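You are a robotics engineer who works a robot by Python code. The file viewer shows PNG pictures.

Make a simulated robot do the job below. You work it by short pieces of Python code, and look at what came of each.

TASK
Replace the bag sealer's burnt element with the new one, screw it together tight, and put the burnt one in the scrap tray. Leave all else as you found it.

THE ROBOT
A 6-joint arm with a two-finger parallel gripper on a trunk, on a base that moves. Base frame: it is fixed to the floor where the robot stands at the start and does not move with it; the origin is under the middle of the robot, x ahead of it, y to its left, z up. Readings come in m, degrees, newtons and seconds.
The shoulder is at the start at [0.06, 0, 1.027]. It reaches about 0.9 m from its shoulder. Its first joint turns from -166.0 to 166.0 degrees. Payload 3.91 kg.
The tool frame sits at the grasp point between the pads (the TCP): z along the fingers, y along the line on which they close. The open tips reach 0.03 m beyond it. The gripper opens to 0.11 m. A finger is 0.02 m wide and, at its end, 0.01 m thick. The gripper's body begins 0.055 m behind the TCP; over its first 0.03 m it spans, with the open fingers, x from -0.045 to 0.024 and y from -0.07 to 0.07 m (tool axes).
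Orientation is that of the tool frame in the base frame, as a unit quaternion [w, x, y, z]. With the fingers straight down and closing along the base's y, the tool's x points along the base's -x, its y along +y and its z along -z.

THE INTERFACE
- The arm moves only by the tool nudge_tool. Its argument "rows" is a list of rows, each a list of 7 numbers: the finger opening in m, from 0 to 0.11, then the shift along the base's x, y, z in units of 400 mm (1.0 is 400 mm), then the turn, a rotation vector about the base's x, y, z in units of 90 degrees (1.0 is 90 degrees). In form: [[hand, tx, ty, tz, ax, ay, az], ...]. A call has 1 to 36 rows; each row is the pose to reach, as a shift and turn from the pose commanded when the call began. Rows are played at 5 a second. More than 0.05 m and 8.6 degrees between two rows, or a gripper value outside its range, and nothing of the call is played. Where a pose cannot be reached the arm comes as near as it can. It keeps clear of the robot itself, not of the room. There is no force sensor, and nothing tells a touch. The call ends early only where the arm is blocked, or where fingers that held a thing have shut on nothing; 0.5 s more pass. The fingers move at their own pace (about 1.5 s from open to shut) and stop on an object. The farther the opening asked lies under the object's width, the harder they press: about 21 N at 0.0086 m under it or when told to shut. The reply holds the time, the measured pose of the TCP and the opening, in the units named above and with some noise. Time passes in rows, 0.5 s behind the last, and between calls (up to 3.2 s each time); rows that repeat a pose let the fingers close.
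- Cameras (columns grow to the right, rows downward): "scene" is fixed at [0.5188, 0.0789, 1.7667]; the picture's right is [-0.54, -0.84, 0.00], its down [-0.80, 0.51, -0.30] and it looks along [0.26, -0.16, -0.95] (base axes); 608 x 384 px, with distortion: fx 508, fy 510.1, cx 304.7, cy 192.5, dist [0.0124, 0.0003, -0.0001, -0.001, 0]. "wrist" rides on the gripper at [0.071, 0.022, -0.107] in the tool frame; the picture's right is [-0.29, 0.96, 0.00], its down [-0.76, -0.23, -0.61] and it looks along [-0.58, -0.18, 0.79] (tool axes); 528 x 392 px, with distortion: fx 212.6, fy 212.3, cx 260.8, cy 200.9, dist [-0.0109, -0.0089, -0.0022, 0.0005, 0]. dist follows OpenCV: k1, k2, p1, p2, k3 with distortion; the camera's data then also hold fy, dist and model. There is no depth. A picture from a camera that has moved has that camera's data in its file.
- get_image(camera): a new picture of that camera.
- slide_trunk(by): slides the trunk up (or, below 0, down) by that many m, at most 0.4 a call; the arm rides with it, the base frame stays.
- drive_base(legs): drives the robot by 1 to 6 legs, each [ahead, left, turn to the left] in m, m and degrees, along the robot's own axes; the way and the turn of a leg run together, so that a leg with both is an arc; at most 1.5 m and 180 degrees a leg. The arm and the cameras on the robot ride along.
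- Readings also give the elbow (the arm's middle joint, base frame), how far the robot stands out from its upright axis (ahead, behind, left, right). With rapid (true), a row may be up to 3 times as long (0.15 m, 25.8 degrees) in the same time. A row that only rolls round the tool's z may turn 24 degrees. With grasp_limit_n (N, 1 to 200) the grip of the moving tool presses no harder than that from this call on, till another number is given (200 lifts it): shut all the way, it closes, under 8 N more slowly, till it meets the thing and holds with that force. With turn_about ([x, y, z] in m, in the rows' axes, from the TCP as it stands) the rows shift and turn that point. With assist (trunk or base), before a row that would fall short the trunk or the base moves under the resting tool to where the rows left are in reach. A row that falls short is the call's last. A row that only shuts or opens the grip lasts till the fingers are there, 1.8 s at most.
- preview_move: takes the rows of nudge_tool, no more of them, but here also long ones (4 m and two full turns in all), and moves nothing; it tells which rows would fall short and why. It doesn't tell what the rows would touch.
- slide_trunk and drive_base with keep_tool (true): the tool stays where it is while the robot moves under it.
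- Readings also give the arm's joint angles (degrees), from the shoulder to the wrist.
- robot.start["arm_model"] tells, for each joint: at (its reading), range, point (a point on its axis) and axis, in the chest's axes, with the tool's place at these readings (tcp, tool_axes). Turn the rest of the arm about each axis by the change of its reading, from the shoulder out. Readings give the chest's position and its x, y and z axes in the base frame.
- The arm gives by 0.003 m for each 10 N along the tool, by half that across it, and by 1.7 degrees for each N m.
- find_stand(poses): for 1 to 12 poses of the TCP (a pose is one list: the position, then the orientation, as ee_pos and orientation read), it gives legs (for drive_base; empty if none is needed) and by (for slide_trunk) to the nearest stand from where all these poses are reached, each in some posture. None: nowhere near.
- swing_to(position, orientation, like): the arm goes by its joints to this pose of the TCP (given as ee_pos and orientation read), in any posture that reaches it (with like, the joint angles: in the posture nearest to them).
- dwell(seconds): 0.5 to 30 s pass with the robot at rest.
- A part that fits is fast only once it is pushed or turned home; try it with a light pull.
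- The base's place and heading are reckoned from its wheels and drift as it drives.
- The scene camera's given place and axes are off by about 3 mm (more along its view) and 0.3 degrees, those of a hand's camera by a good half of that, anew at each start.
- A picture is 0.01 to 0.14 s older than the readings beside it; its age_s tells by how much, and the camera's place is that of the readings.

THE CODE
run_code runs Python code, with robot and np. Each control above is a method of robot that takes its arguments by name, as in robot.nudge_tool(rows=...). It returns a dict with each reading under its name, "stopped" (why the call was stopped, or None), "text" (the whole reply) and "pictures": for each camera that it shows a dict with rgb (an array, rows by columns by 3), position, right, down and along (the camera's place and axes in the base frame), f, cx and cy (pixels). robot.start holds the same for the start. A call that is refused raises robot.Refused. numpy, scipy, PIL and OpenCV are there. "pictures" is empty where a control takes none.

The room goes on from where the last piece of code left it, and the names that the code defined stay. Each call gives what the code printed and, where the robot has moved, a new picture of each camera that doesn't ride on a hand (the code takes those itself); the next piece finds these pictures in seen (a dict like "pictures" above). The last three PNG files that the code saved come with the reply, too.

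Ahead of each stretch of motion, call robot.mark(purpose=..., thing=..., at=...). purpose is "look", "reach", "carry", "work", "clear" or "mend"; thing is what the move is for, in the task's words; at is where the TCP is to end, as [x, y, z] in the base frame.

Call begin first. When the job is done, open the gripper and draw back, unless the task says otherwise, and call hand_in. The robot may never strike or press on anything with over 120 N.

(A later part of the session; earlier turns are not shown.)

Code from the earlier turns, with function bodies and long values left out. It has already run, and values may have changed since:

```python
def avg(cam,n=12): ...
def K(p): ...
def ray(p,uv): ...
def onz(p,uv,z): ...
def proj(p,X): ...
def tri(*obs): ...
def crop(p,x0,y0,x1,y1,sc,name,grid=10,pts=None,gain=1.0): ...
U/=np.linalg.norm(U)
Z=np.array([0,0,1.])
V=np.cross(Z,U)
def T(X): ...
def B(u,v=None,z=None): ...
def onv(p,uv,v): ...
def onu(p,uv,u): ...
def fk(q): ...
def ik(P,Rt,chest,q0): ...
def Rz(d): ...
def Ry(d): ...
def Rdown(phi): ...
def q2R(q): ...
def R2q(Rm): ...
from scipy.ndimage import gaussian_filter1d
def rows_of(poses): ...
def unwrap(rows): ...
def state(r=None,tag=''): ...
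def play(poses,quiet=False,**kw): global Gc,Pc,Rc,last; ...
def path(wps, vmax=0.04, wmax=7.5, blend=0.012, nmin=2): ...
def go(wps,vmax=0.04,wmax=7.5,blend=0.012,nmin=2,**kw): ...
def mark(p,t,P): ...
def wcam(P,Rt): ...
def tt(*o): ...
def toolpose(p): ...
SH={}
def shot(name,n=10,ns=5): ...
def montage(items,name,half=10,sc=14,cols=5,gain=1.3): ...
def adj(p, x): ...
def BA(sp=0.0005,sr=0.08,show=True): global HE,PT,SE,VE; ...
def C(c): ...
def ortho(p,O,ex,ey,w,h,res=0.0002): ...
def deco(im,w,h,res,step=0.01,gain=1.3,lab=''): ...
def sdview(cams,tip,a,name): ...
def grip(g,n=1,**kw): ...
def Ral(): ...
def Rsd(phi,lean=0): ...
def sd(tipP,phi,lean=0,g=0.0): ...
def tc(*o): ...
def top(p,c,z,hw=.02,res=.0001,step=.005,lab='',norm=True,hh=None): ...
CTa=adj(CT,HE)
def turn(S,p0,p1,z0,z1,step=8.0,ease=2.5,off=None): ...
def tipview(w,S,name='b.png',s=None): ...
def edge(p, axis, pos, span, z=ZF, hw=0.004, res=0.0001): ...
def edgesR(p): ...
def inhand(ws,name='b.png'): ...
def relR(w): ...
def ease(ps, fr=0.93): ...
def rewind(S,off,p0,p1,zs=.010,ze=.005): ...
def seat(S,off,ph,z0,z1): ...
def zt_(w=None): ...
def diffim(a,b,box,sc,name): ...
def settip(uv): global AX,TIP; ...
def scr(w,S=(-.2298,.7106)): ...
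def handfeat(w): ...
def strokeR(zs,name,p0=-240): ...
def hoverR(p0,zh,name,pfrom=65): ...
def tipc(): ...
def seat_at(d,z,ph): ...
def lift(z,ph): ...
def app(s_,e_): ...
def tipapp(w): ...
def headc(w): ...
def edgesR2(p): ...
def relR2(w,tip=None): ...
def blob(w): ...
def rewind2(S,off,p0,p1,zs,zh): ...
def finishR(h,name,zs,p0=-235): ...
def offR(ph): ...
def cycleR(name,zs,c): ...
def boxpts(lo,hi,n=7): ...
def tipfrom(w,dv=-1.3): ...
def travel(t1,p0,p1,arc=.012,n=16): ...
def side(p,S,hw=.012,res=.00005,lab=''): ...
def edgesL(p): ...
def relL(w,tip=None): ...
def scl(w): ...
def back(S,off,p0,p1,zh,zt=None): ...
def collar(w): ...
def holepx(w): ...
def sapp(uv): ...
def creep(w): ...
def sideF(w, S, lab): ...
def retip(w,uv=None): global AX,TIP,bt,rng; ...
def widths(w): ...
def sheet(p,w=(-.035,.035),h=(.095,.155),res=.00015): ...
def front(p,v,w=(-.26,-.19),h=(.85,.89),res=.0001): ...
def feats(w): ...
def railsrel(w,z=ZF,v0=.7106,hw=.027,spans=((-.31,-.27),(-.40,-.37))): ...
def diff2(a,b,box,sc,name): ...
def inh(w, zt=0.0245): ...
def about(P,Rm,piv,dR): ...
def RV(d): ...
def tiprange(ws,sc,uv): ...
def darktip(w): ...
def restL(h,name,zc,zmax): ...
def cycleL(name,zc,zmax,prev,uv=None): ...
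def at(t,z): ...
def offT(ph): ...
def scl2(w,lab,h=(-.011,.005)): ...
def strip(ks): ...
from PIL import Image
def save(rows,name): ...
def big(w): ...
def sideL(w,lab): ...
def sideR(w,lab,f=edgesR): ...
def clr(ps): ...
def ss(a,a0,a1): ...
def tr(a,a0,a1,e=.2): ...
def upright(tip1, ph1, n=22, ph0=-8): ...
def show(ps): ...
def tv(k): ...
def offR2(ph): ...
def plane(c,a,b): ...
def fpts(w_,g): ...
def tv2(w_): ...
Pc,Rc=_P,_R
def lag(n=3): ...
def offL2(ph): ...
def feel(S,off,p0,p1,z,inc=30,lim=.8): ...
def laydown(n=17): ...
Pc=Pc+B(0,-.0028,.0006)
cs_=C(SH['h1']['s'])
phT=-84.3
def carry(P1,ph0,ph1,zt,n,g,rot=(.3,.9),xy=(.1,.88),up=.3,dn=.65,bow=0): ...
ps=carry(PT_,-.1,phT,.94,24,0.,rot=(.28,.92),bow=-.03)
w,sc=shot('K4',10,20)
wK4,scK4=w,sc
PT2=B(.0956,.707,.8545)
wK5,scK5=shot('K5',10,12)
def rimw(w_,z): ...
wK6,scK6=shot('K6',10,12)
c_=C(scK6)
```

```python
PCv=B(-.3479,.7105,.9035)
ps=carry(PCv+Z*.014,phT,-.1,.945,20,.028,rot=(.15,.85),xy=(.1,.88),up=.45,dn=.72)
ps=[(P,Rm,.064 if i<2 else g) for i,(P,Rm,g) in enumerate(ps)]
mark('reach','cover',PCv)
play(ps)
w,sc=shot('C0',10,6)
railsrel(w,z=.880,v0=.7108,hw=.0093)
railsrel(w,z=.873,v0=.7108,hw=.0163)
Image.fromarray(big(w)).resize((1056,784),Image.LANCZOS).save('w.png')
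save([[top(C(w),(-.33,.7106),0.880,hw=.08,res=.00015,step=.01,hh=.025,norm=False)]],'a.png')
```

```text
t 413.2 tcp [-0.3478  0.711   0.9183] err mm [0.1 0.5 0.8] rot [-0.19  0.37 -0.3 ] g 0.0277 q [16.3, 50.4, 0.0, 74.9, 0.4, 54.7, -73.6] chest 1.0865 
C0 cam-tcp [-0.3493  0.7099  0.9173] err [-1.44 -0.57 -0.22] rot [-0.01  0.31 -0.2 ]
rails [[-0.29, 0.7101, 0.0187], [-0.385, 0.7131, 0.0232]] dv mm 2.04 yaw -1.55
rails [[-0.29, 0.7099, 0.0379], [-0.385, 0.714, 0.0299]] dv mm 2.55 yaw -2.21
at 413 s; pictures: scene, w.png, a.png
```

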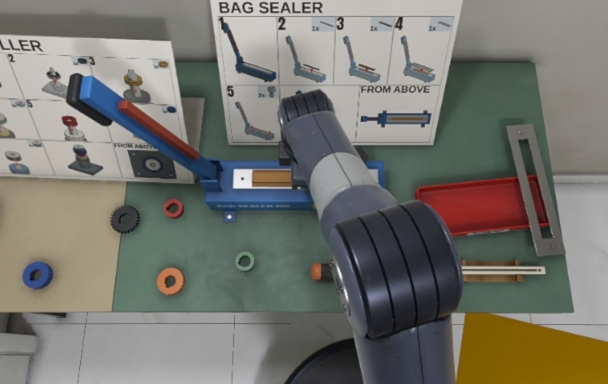

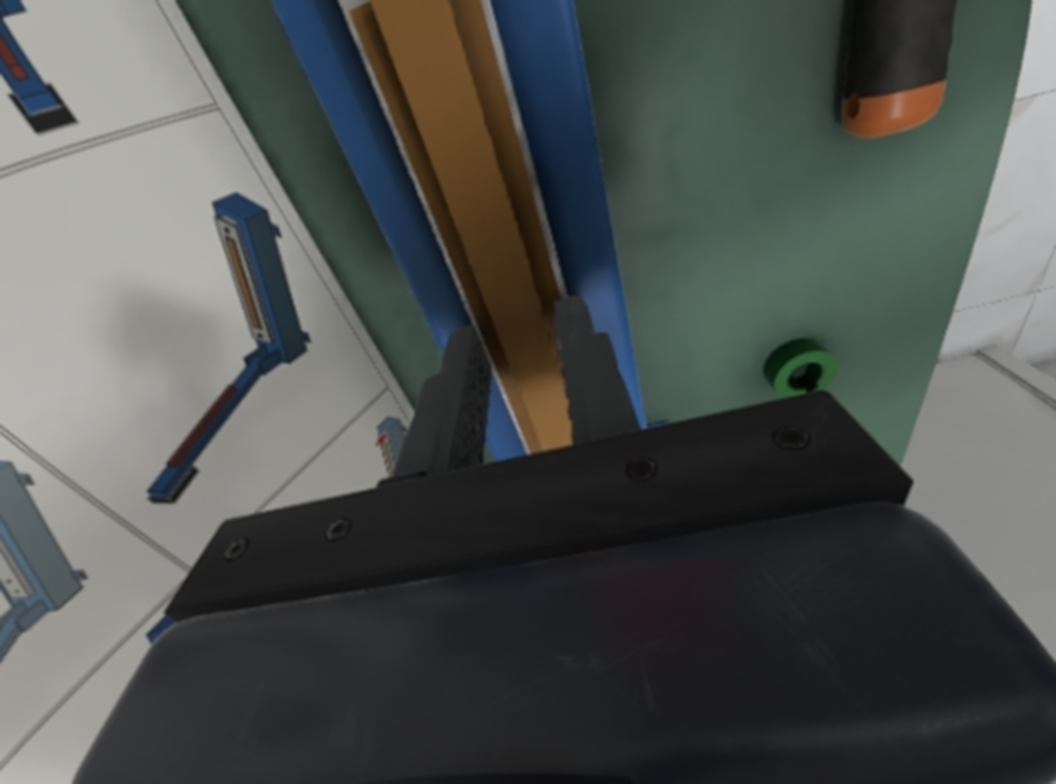

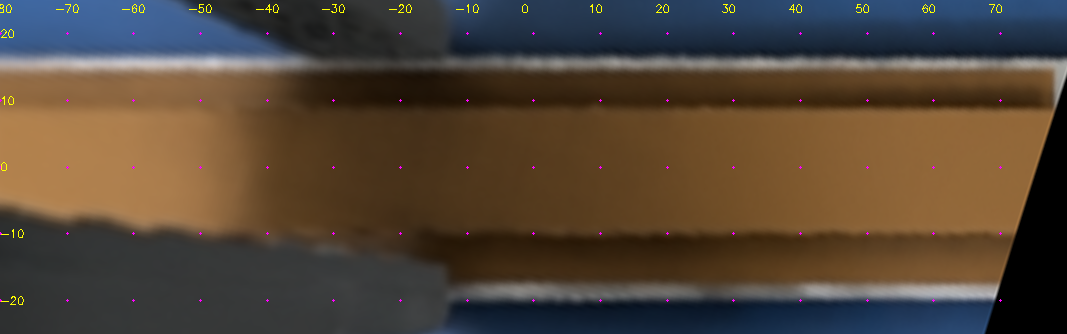

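```python
RCv=Rdown(.1);PCv=B(-.3476,.7104,.9035)
go([(PCv,RCv,.028)],vmax=.008)
wC1,scC1=shot('C1',8,12)
grip(0)
wC2,scC2=shot('C2',12,20)
mark('carry','cover',B(-.3476,.61,.829))
go([(PCv+Z*.016,None,0)],vmax=.005)
wC3,scC3=shot('C3',12,20)
save([[big(wC1),big(wC2),big(wC3)]],'w.png')
diffim(scC2,scC3,(225,150,390,200),7,'d.png')
```

```text
t 414.2 tcp [-0.3484  0.7112  0.9055] err mm [-0.8  0.8  2. ] rot [-0.09  0.31 -0.5 ] g 0.0277 q [16.3, 51.7, 0.0, 75.0, 0.4, 53.2, -73.6] chest 1.0865 
C1 cam-tcp [-0.3478  0.7117  0.906 ] err [-0.24  1.28  2.48] rot [ 0.05  0.21 -0.49]
 t 415.0 tcp [-0.3481  0.7114  0.9056] err mm [-0.5  1.   2.1] rot [-0.15  0.21  0.01] g 0.018 q [16.3, 51.8, 0.0, 74.9, 0.3, 53.3, -74.1] chest 1.0865 
C2 cam-tcp [-0.3469  0.7102  0.9053] err [ 0.7  -0.25  1.84] rot [-0.09  0.22  0.09]
 t 417.3 tcp [-0.3469  0.7103  0.9193] err mm [ 0.7 -0.1 -0.2] rot [-0.09  0.31  0.01] g 0.0177 q [16.4, 50.1, 0.0, 75.0, 0.4, 54.8, -74.2] chest 1.0865 
C3 cam-tcp [-0.3487  0.7104  0.9195] err [-1.12 -0.04 -0.02] rot [-0.05  0.24  0.01]
at 417 s; pictures: scene, w.png, d.png
```

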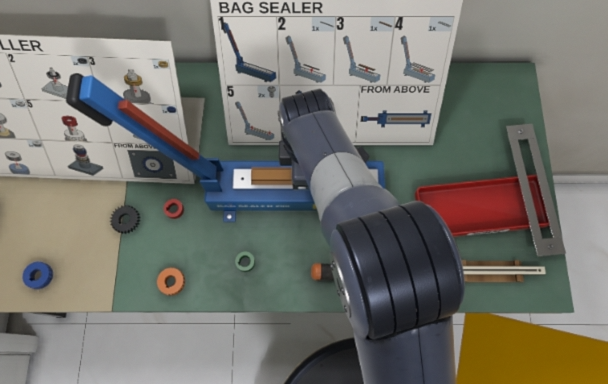

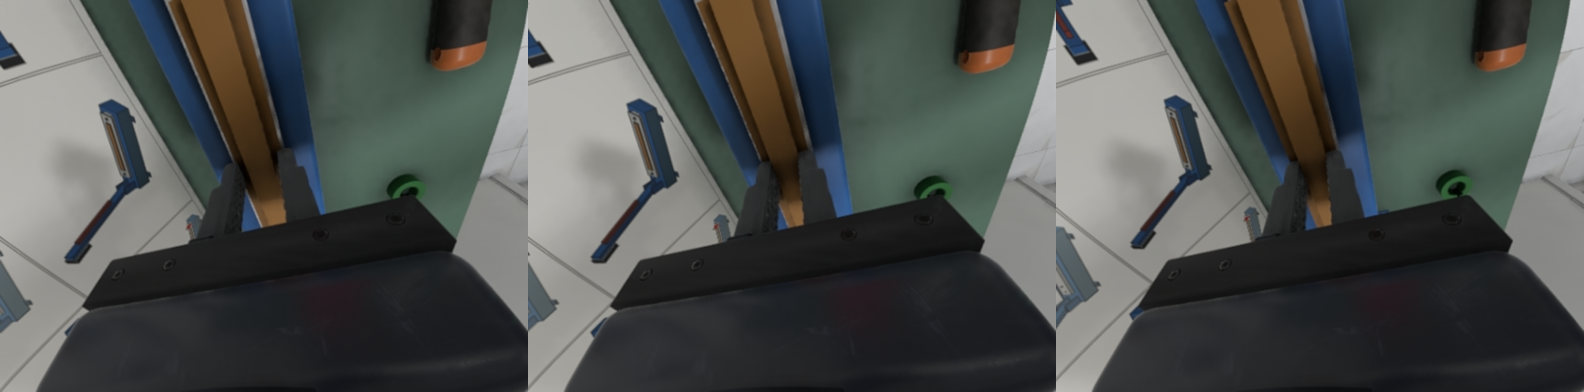

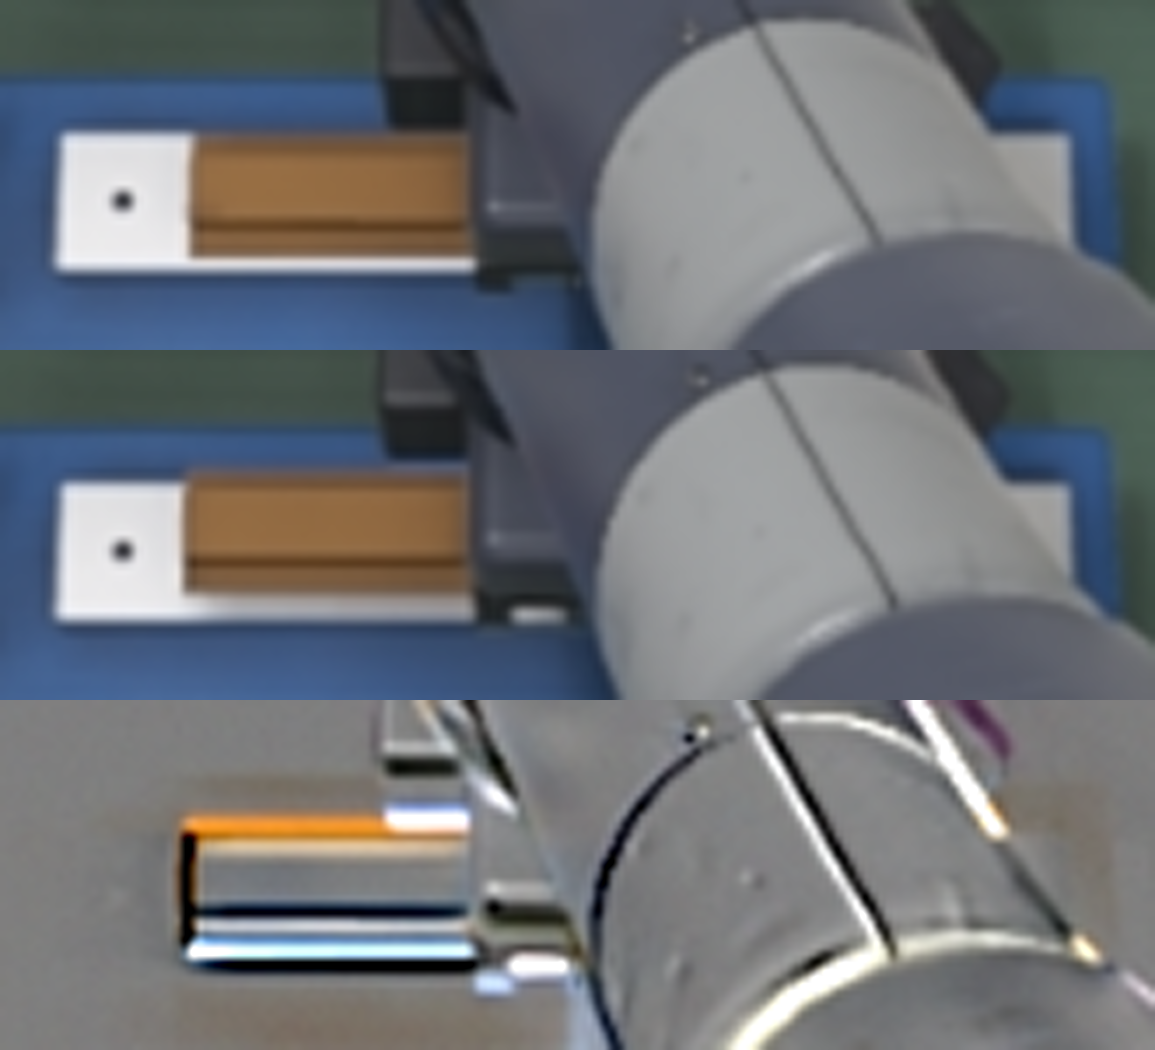

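```python
PCt=B(-.3476,.612,.8300)
play(ease(path([(B(-.3476,.700,.926),None,0),(B(-.3476,.618,.916),None,0),(B(-.3476,.612,.845),None,0),(PCt,None,0)],vmax=[.015,.03,.028,.007]),.85))
wC4,scC4=shot('C4',12,20)
Image.fromarray(big(wC4)).resize((1056,784),Image.LANCZOS).save('w.png')
save([[top(C(scC4),(-.3478,.7106),0.878,hw=.15,res=.00025,step=.01,hh=.04,norm=False)]],'a.png')
```

```text
t 419.8 tcp [-0.3481  0.6134  0.8322] err mm [-0.5  1.4  2.2] rot [-0.09  0.31  0.01] g 0.018 q [12.6, 51.9, 0.0, 95.1, 0.5, 32.9, -70.6] chest 1.0866 
C4 cam-tcp [-0.3491  0.6125  0.8316] err [-1.46  0.49  1.58] rot [-0.11  0.26  0.02]
at 420 s; pictures: scene, w.png, a.png
```

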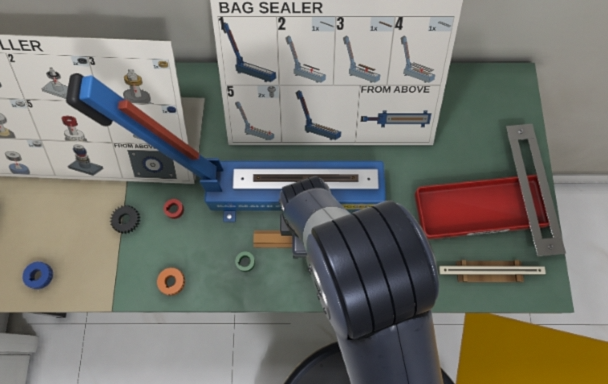

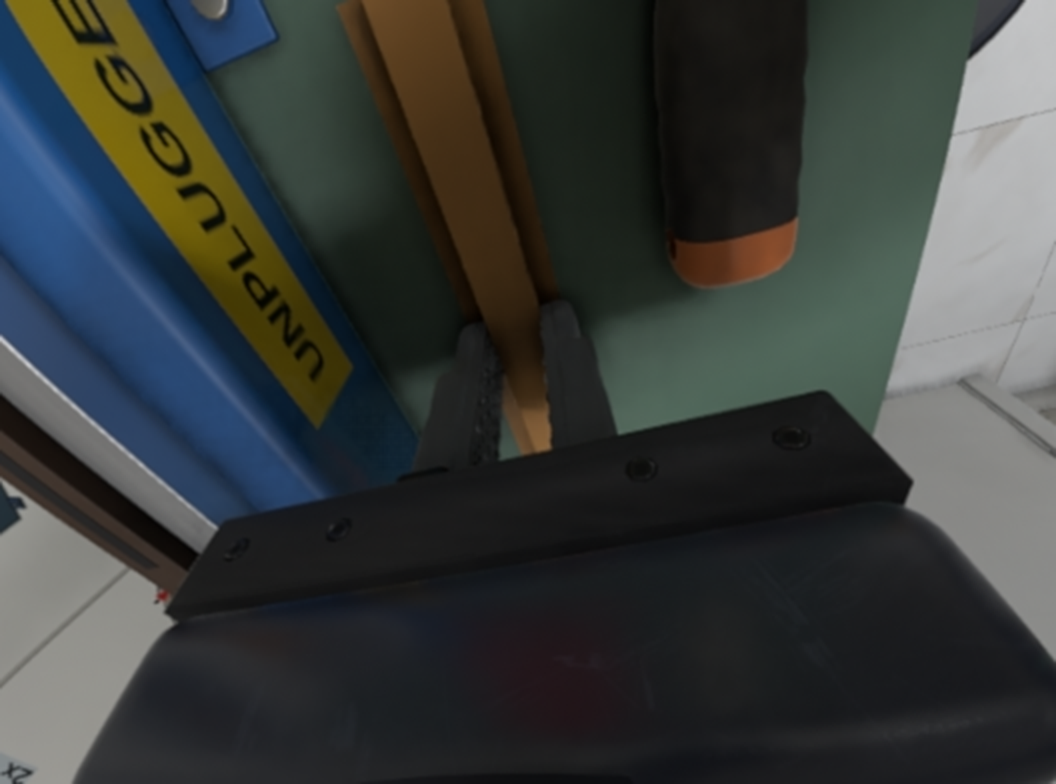

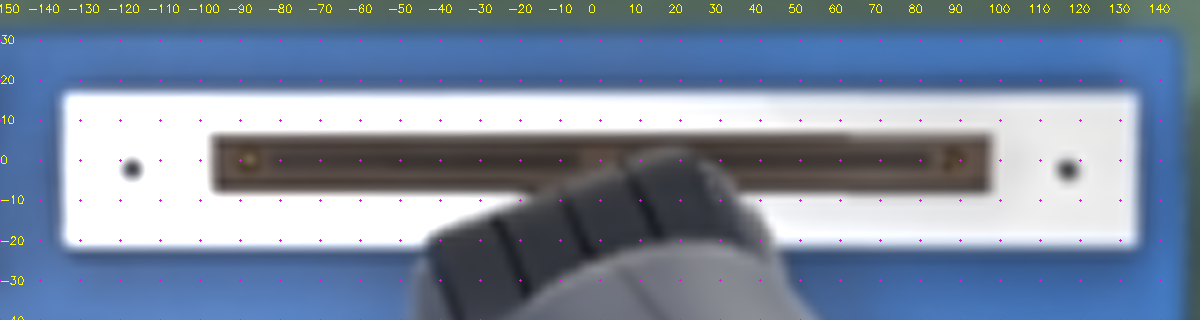

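```python
c_=C(wC4)
w_=(-.36,-.25);h_=(.785,.885)
im=ortho(c_,V*.6686,U,Z,w_,h_,.00015)
a_=deco(im,w_,h_,.00015,.01,2.5)
w_=(-.47,-.34);h_=(.86,.895)
b_=deco(ortho(c_,V*.7036,U,Z,w_,h_,.00015),w_,h_,.00015,.005,2.5)
save([[a_],[b_]],'a.png')
print(edge(c_,1,.6686,(-.31,-.27),z=.797),edge(c_,1,.476,(-.38,-.33),z=.797,hw=.008),edge(C(scC4),1,.476,(-.48,-.42),z=.797,hw=.008),edge(C(scC4),1,.6686,(-.46,-.42),z=.797))
```

```text
0.671368126499665 0.4753259152309945 0.4738689192564065 0.6700339708299251
at 420 s; pictures: a.png
```

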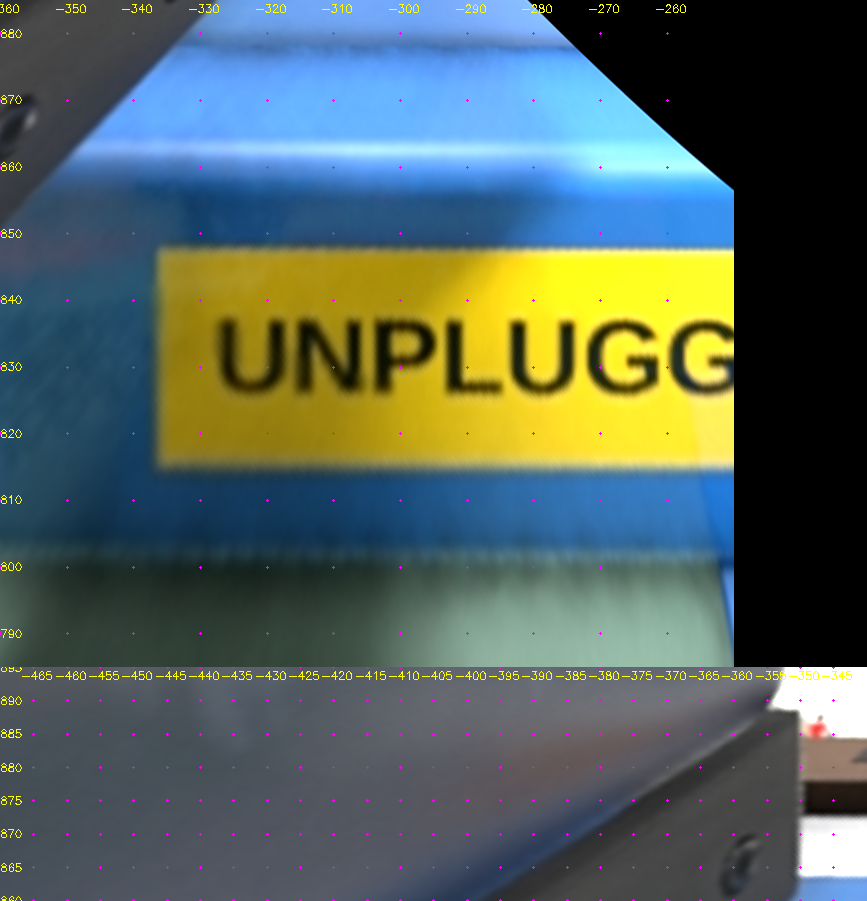

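```python
PCt=B(-.3476,.612,.8283)
play([(PCt,Rc,0)])
wC5,_=shot('C5',8,0)
mark('clear','cover',PCt+Z*.03)
grip(.028)
wC6,scC6=shot('C6',8,8)
diffim(wC5,wC6,(120,0,380,240),1,'d.png')
PE=B(-.3476,.7104,.9030)
mark('reach','burnt element',PE)
play(ease(path([(B(-.3476,.614,.905),None,.028),(B(-.3476,.66,.928),None,.025),(B(-.3476,.7104,.928),None,.025),(PE+Z*.012,None,.025)],vmax=[.028,.03,.025,.01])))
w,sc=shot('E0',12,10)
railsrel(w,z=.878,v0=.7106,hw=.0072,spans=((-.285,-.265),(-.335,-.315)))
Image.fromarray(big(w)).resize((1056,784),Image.LANCZOS).save('w.png')
save([[top(C(w),(-.32,.7106),0.878,hw=.08,res=.00015,step=.01,hh=.025,norm=False)]],'a.png')
```

```text
t 420.2 tcp [-0.3479  0.6134  0.8322] err mm [-0.3  1.4  3.9] rot [0.06 0.36 0.01] g 0.0177 q [12.6, 51.9, 0.0, 95.2, 0.5, 32.8, -70.6] chest 1.0866 
C5 cam-tcp [-0.3489  0.6125  0.8316] err [-1.27  0.51  3.32] rot [-0.04  0.27  0.  ]
 t 420.8 tcp [-0.3475  0.6132  0.8321] err mm [0.1 1.2 3.8] rot [-0.15  0.21  0.01] g 0.0292 q [12.6, 51.9, 0.0, 95.1, 0.3, 32.9, -70.4] chest 1.0875 
C6 cam-tcp [-0.3487  0.6125  0.8313] err [-1.13  0.51  3.02] rot [-0.06  0.19 -0.02]
 t 423.2 tcp [-0.3464  0.712   0.9159] err mm [1.2 1.6 0.9] rot [-0.15  0.21  0.01] g 0.0245 q [16.4, 50.6, 0.0, 74.8, 0.3, 54.5, -74.1] chest 1.0862 
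E0 cam-tcp [-0.3478  0.7097  0.9175] err [-0.19 -0.67  2.49] rot [-0.07  0.26  0.02]
rails [[-0.275, 0.7093, 0.0146], [-0.325, 0.7093, 0.0144]] dv mm -0.45 yaw -0.14
at 423 s; pictures: scene, d.png, w.png, a.png
```

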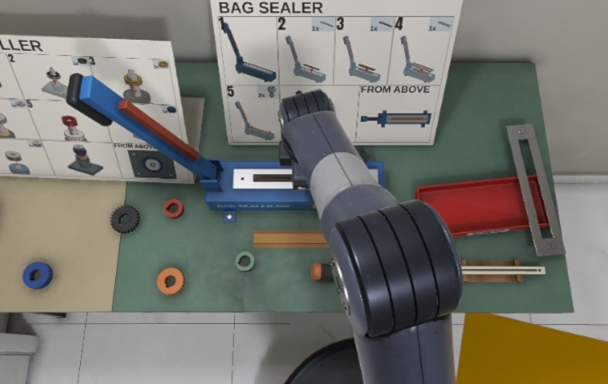

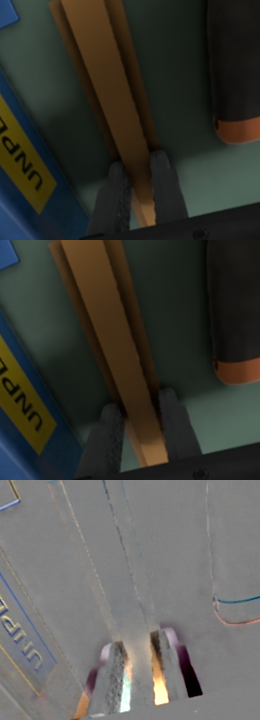

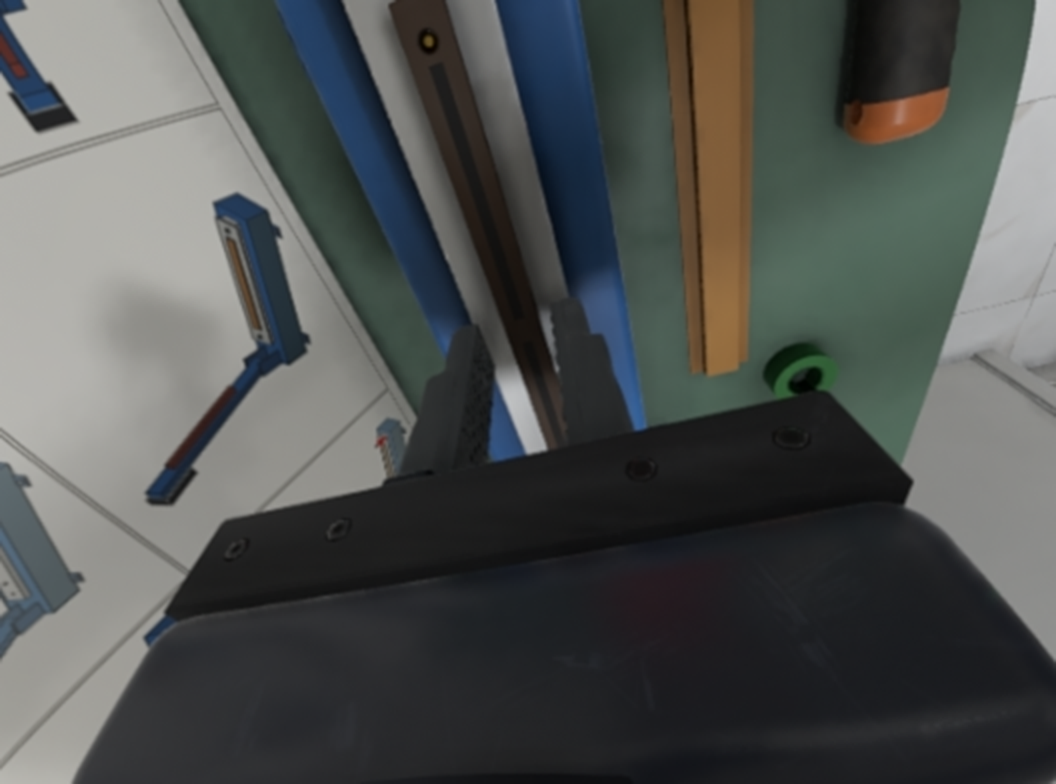

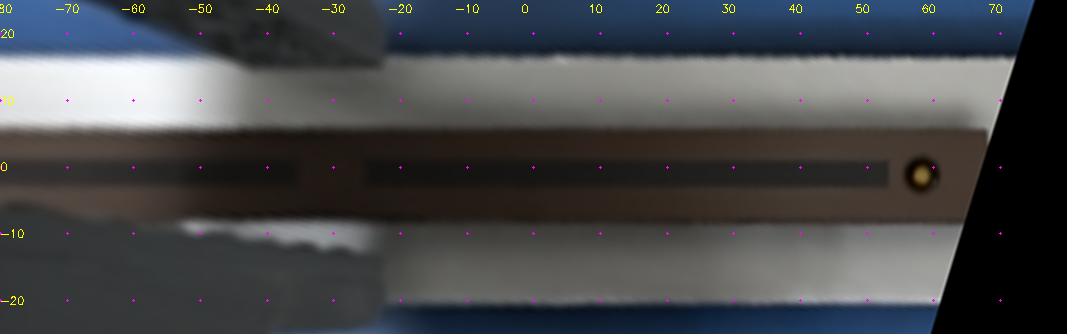

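```python
PE=B(-.3436,.7098,.9035);RE=Rdown(0.0)
go([(PE,RE,.025)],vmax=.007)
wE1,scE1=shot('E1',12,20)
grip(0)
wE2,scE2=shot('E2',16,24)
mark('carry','burnt element',B(-.025,.665,.835))
go([(PE+Z*.010,None,0)],vmax=.003)
wE3,scE3=shot('E3',16,24)
save([[big(wE1),big(wE2),big(wE3)]],'w.png')
diffim(scE2,scE3,(225,150,390,200),7,'d.png')
```

```text
t 424.3 tcp [-0.3447  0.7108  0.9041] err mm [-1.1  1.   0.6] rot [0.01 0.26 0.11] g 0.0245 q [16.7, 51.6, 0.0, 75.5, 0.3, 52.8, -74.4] chest 1.0863 
E1 cam-tcp [-0.3455  0.7092  0.904 ] err [-1.87 -0.63  0.51] rot [-0.03  0.26  0.11]
 t 425.1 tcp [-0.3445  0.711   0.9044] err mm [-0.9  1.2  0.9] rot [-0.15  0.21  0.11] g 0.013 q [16.7, 51.7, 0.0, 75.4, 0.3, 53.0, -74.4] chest 1.0862 
E2 cam-tcp [-0.3453  0.7093  0.9043] err [-1.72 -0.49  0.82] rot [-0.1   0.21  0.11]
 t 426.6 tcp [-0.3444  0.7104  0.9139] err mm [-0.8  0.6  0.4] rot [-0.15  0.21  0.11] g 0.013 q [16.6, 50.6, 0.0, 75.4, 0.3, 54.0, -74.3] chest 1.0862 
E3 cam-tcp [-0.3441  0.7096  0.9134] err [-0.5  -0.2  -0.06] rot [-0.    0.11  0.17]
at 427 s; pictures: scene, w.png, d.png
```

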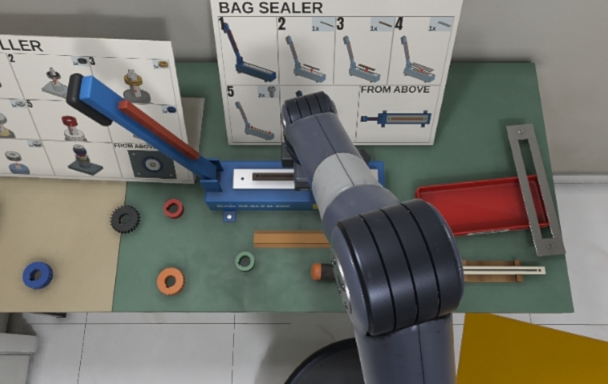

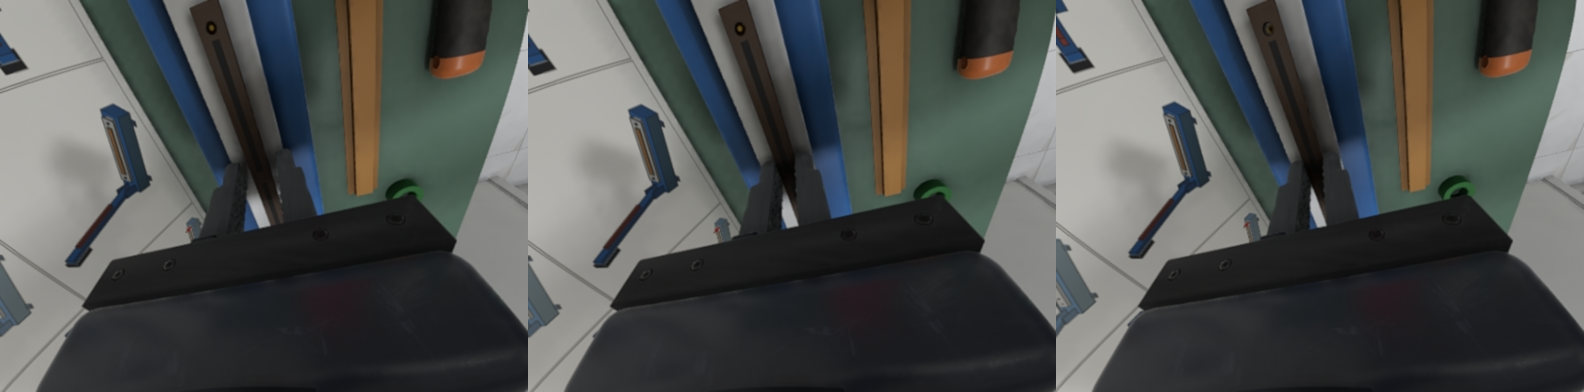

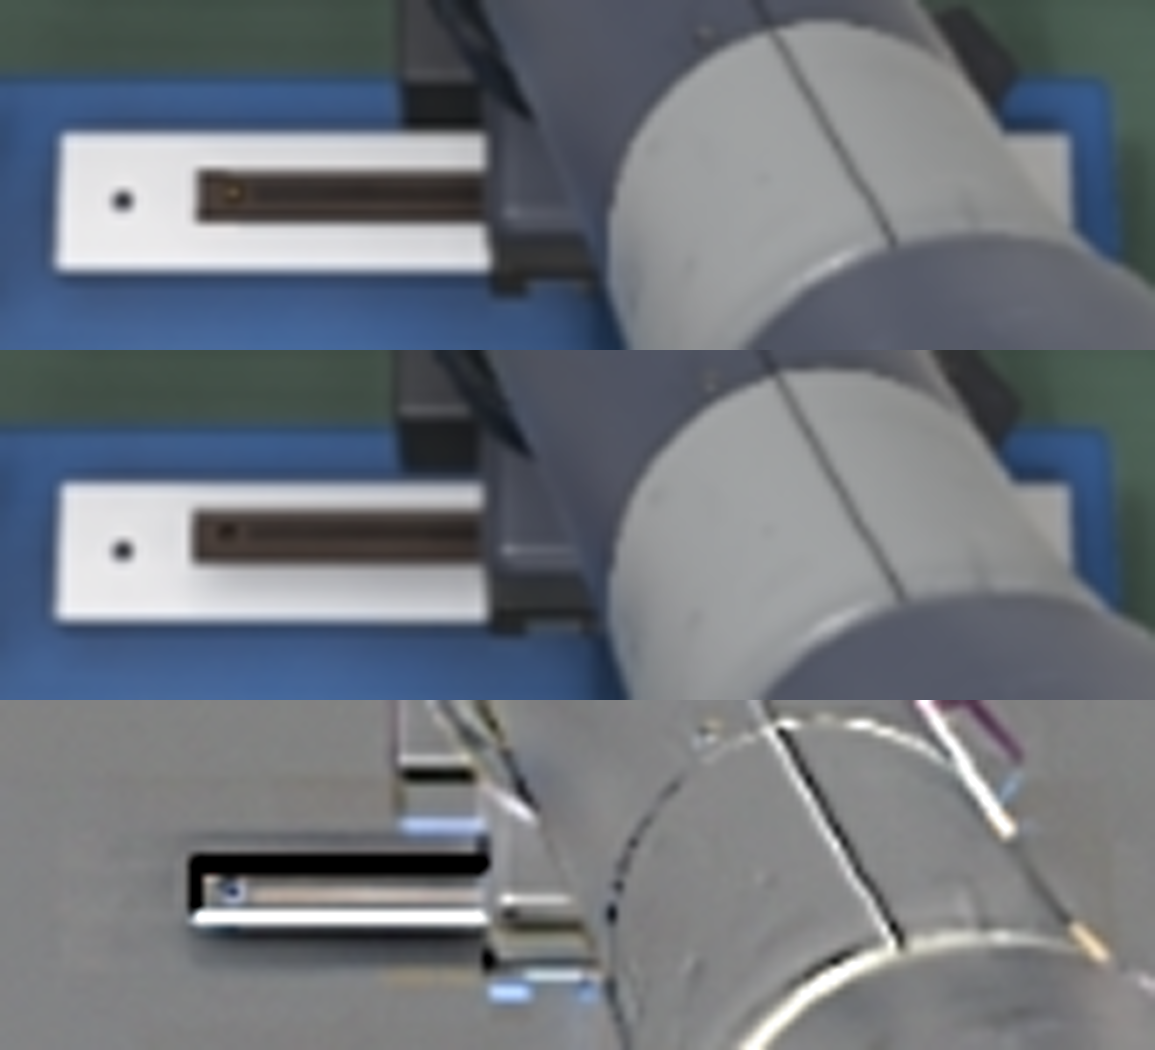

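```python
es=B(np.cos(np.radians(5.7)),np.sin(np.radians(5.7)),0);O_=B(-.1235,.660,0)
EB=np.array([-.0035,0,.031])
def el(s,z,t): 
    Rm=Rdown(5.7)@Ry(-t);return (O_+es*s+Z*z-Rm@EB,Rm,0.)
wps=[(Pc+B(.004,0,.02),None,0),(B(-.13,.68,.925),Rdown(4)@Ry(-3),0),el(.086,.87,6),el(.088,.826,7)]
ps=ease(path(wps,vmax=[.012,.04,.035,.014]))
for P,Rm,g in ps: print(T(P+Rm@(EB+[-.098,0,0])),T(P+Rm@(EB+[.098,0,0])))
play(ps)
w,sc=shot('E4',8,20);scBed=sc
Image.fromarray(big(w)).resize((1056,784),Image.LANCZOS).save('w.png')
save([[top(C(sc),(-.3478,.7106),0.877,hw=.15,res=.00025,step=.01,hh=.04,norm=False)]],'a.png')
crop(sc,400,120,580,270,6,'b.png')
```

```text
[-0.4442  0.7098  0.8871] [-0.2482  0.7098  0.8871]
[-0.4421  0.7098  0.8963] [-0.2461  0.7098  0.8963]
[-0.4235  0.7067  0.9021] [-0.2275  0.7078  0.9012]
[-0.3852  0.6999  0.9016] [-0.1893  0.7035  0.8989]
[-0.3466  0.693   0.9011] [-0.1508  0.6992  0.8964]
[-0.3088  0.6863  0.9005] [-0.1131  0.695   0.894 ]
[-0.2701  0.6794  0.8999] [-0.0746  0.6907  0.8915]
[-0.2322  0.6729  0.8985] [-0.037   0.6865  0.888 ]
[-0.1988  0.668   0.8927] [-0.0039  0.6836  0.8789]
[-0.1667  0.6634  0.8864] [0.0278 0.6809 0.8693]
[-0.1383  0.6594  0.8791] [0.0557 0.6785 0.8588]
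[-0.1342  0.6589  0.8666] [0.0596 0.6783 0.845 ]
[-0.1335  0.659   0.8537] [0.0602 0.6783 0.8311]
[-0.133   0.6591  0.8432] [0.0606 0.6784 0.8197]
[-0.1327  0.6591  0.8383] [0.0608 0.6784 0.8145]
[-0.1327  0.6591  0.8379] [0.0609 0.6784 0.8141]
 t 431.0 tcp [-0.029   0.6716  0.8582] err mm [-0.3  2.2  1.9] rot [-0.    0.26 -0.12] g 0.013 q [55.9, 55.2, 0.0, 79.4, 8.5, 49.1, -124.6] chest 1.0869 
E4 cam-tcp [-0.0293  0.6708  0.8578] err [-0.57  1.33  1.5 ] rot [ 0.09  0.23 -0.15]
at 431 s; pictures: scene, w.png, a.png, b.png
```

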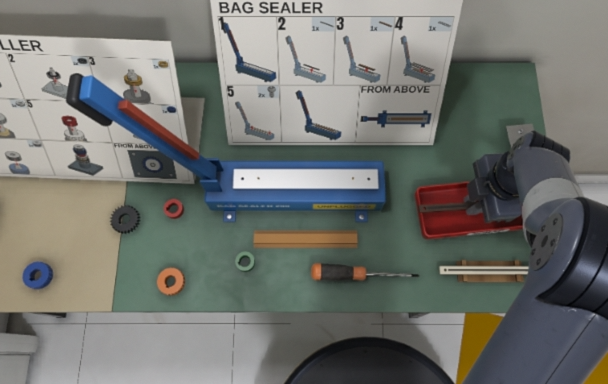

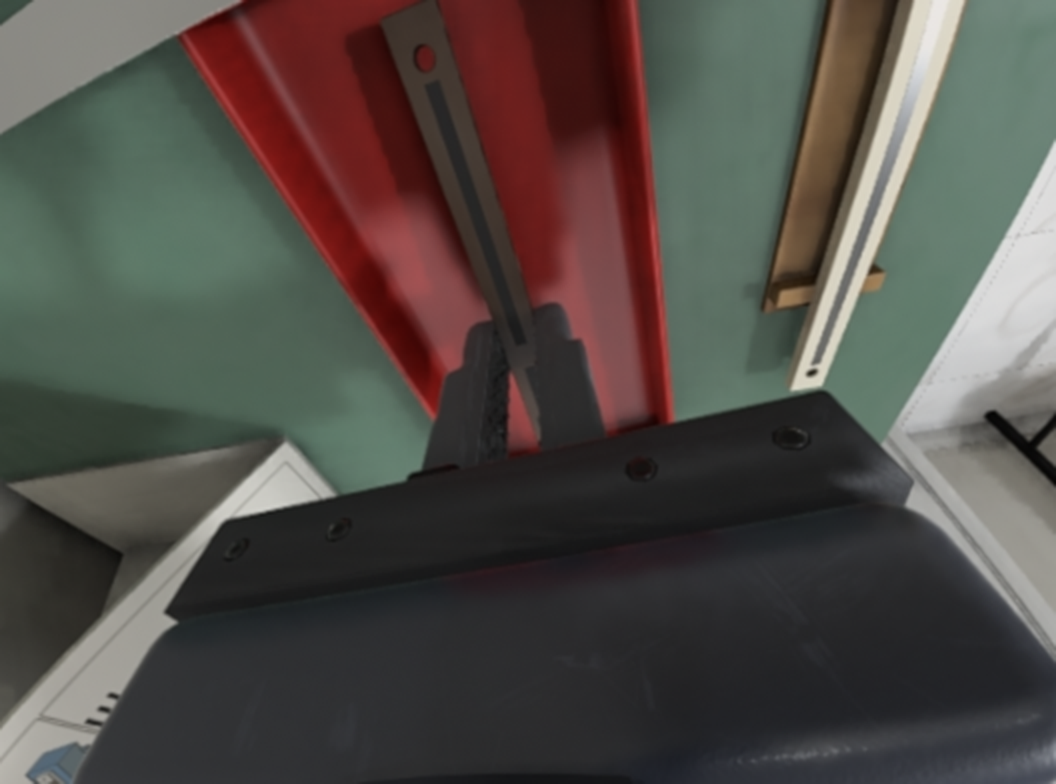

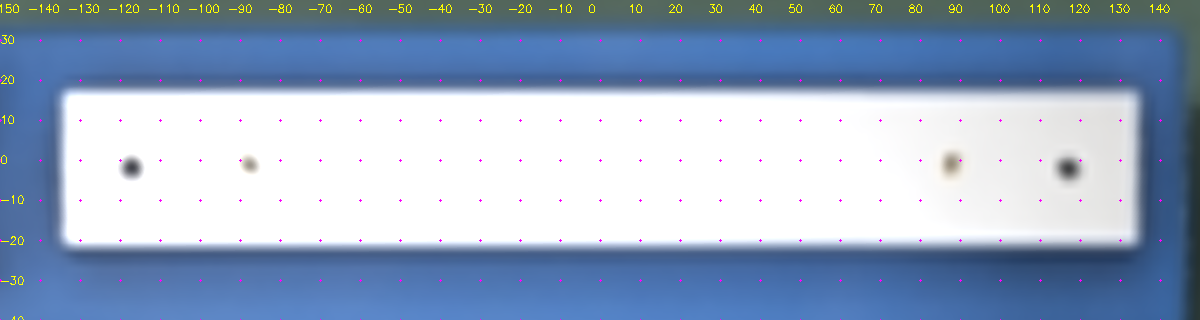

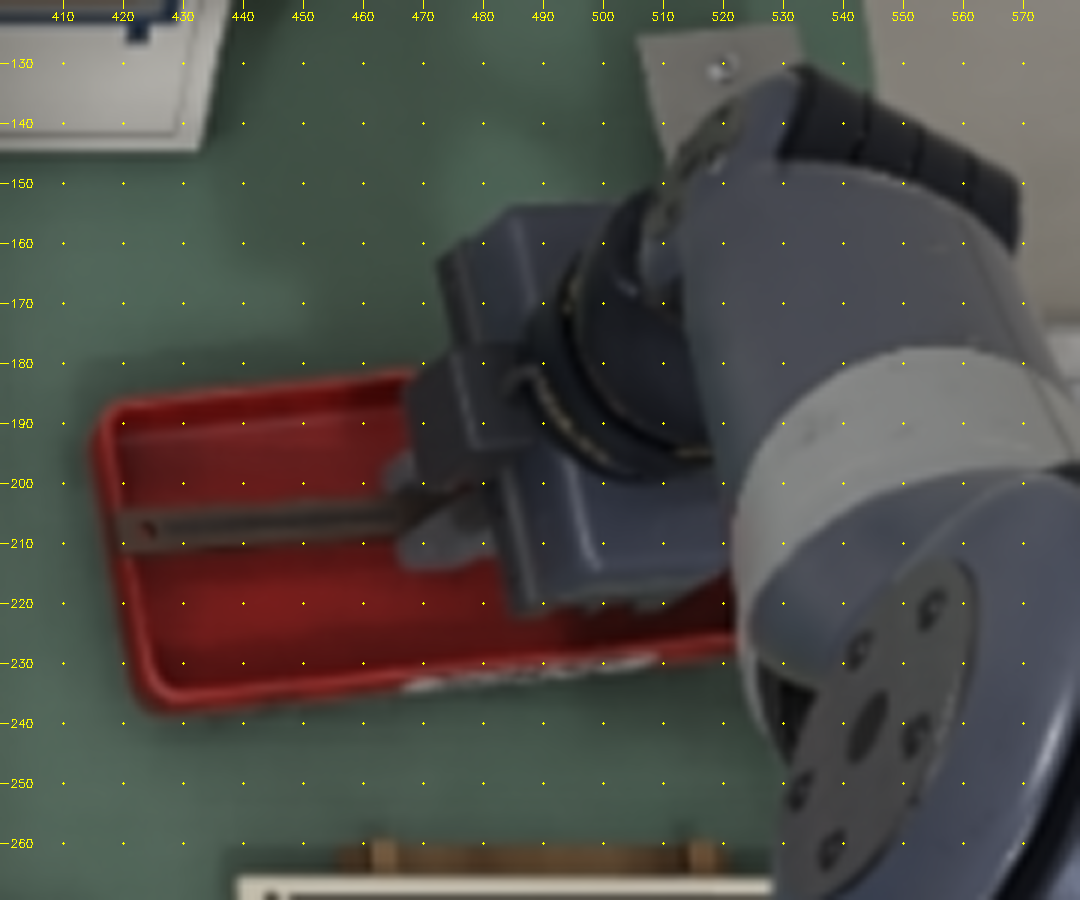

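```python
play(ease(path([el(.110,.824,6.5),el(.114,.810,1),el(.114,.8018,0)],vmax=[.012,.009,.005])))
w,_=shot('E5',6,0)
mark('clear','burnt element',Pc+Z*.05)
grip(.025)
w2,_=shot('E6',6,0)
PN=B(.0042,.5504,.843);RN=Rdown(-.15)
mark('reach','new element',PN)
p=T(Pc)
play(ease(path([(B(p[0],p[1]-.004,.878),None,None),(B(.003,.565,.878),RN,None),(PN+Z*.013,None,None)],vmax=[.025,.03,.012])))
wN0,scN0=shot('N0',12,10)
save([[big(w),big(w2),big(wN0)]],'w.png')
def toolcam(w_):
    p=dict(CTa);p['rgb']=w_['rgb'];return p
def toolview(w_,zt,lab='',xr=(-.02,.105),res=.0001,gain=1.5):
    h_=(-.014,.014);return deco(ortho(toolcam(w_),np.array([0,0,zt]),np.array([1.,0,0]),np.array([0,-1.,0]),xr,h_,res),xr,h_,res,.005,gain,lab)
save([[toolview(wE2,.0263,'E2',gain=2.5)],[toolview(SH['E0']['w'],.0385,'E0',gain=2.5)],[toolview(wN0,toolpose(wN0)[0][2]-.8175,'N0',gain=1.1)]],'a.png')
```

```text
t 432.8 tcp [-0.0067  0.672   0.8344] err mm [-0.2  0.3  1.6] rot [ 0.2   0.16 -0.24] g 0.013 q [55.6, 57.7, 0.0, 79.4, 0.3, 42.7, -118.8] chest 1.087 
E5 cam-tcp [-0.0081  0.6731  0.8344] err [-1.54  1.38  1.62] rot [ 0.21  0.2  -0.28]
 t 433.4 tcp [-0.0073  0.672   0.834 ] err mm [-0.7  0.3  1.2] rot [-0.    0.26 -0.24] g 0.0252 q [55.5, 57.8, 0.0, 79.3, 0.3, 42.9, -118.6] chest 1.0869 
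E6 cam-tcp [-0.0088  0.673   0.834 ] err [-2.18  1.35  1.2 ] rot [ 0.07  0.22 -0.29]
 t 435.7 tcp [0.0035 0.5504 0.8559] err mm [-0.7  0.  -0.1] rot [0.01 0.26 0.16] g 0.0251 q [64.0, 45.8, 0.0, 101.8, 0.4, 32.5, -121.8] chest 1.0869 
N0 cam-tcp [0.0044 0.5498 0.8577] err [ 0.2  -0.64  1.72] rot [-0.07  0.2   0.05]
at 436 s; pictures: scene, w.png, a.png
```

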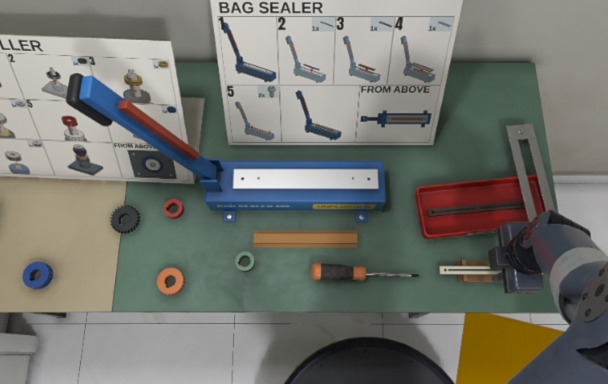

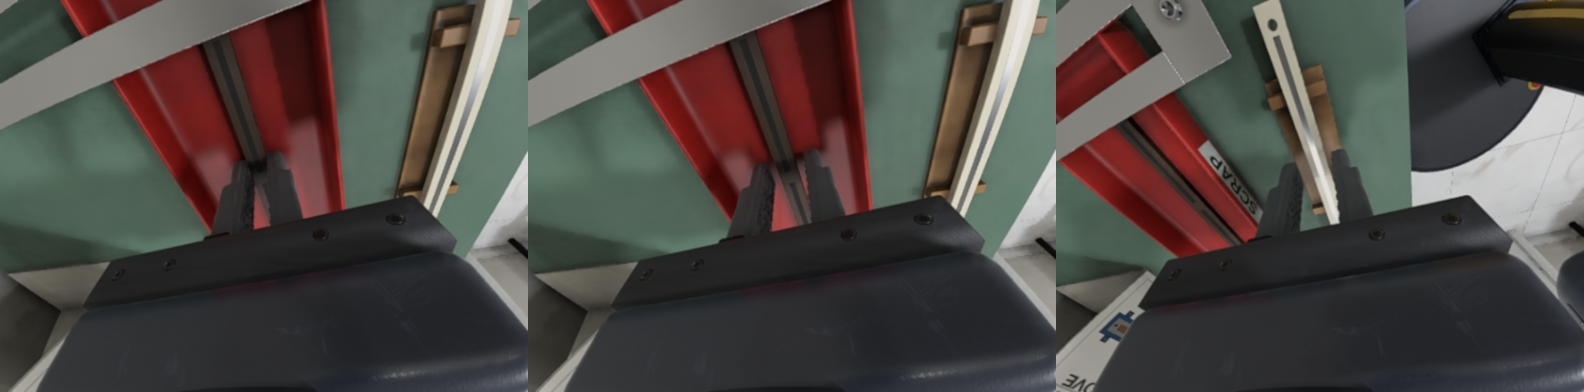

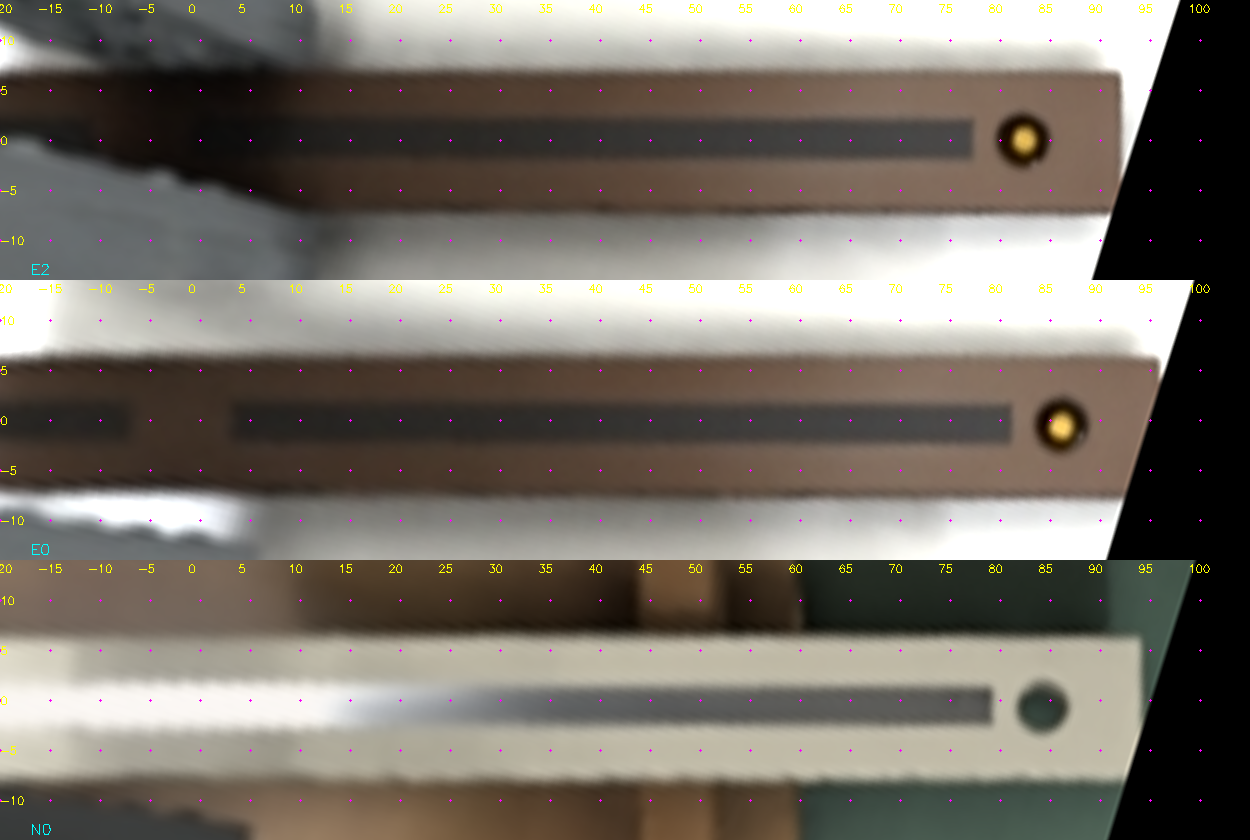

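```python
def midv(c_,v0,hw,span,z): 
    a,b=edge(c_,1,v0-hw,span,z,.0018),edge(c_,1,v0+hw,span,z,.0018);return round((a+b)/2,5),round(b-a,5)
for k in ['E4','E5','E6','N0']:
    c_=C(SH[k]['w']);print(k,T(c_['position']),midv(c_,.5500,.002,(-.04,-.02) if k!='N0' else (.04,.07),.8175),midv(c_,.5500,.002,(.02,.035),.8175))
save([[top(C(SH[k]['w']),(0.0,.55),0.8175,hw=.1,res=.0002,step=.01,hh=.015,norm=False,lab=k)] for k in ['E4','E6','N0']]+[[top(C(SH['E4']['s']),(0.0,.55),0.8175,hw=.1,res=.0002,step=.01,hh=.015,norm=False)]],'a.png')
crop(wN0,70,0,180,90,10,'b.png')
```

```text
E4 [0.0564 0.6573 0.9543] (np.float64(0.5508), np.float64(0.00393)) (np.float64(0.55038), np.float64(0.00386))
E5 [0.0652 0.658  0.9404] (np.float64(0.55135), np.float64(0.00399)) (np.float64(0.55126), np.float64(0.00392))
E6 [0.0646 0.6582 0.94  ] (np.float64(0.55147), np.float64(0.004)) (np.float64(0.55132), np.float64(0.00374))
N0 [0.076  0.5283 0.9638] (np.float64(0.54905), np.float64(0.00383)) (np.float64(0.55025), np.float64(0.00202))
at 436 s; pictures: a.png, b.png
```

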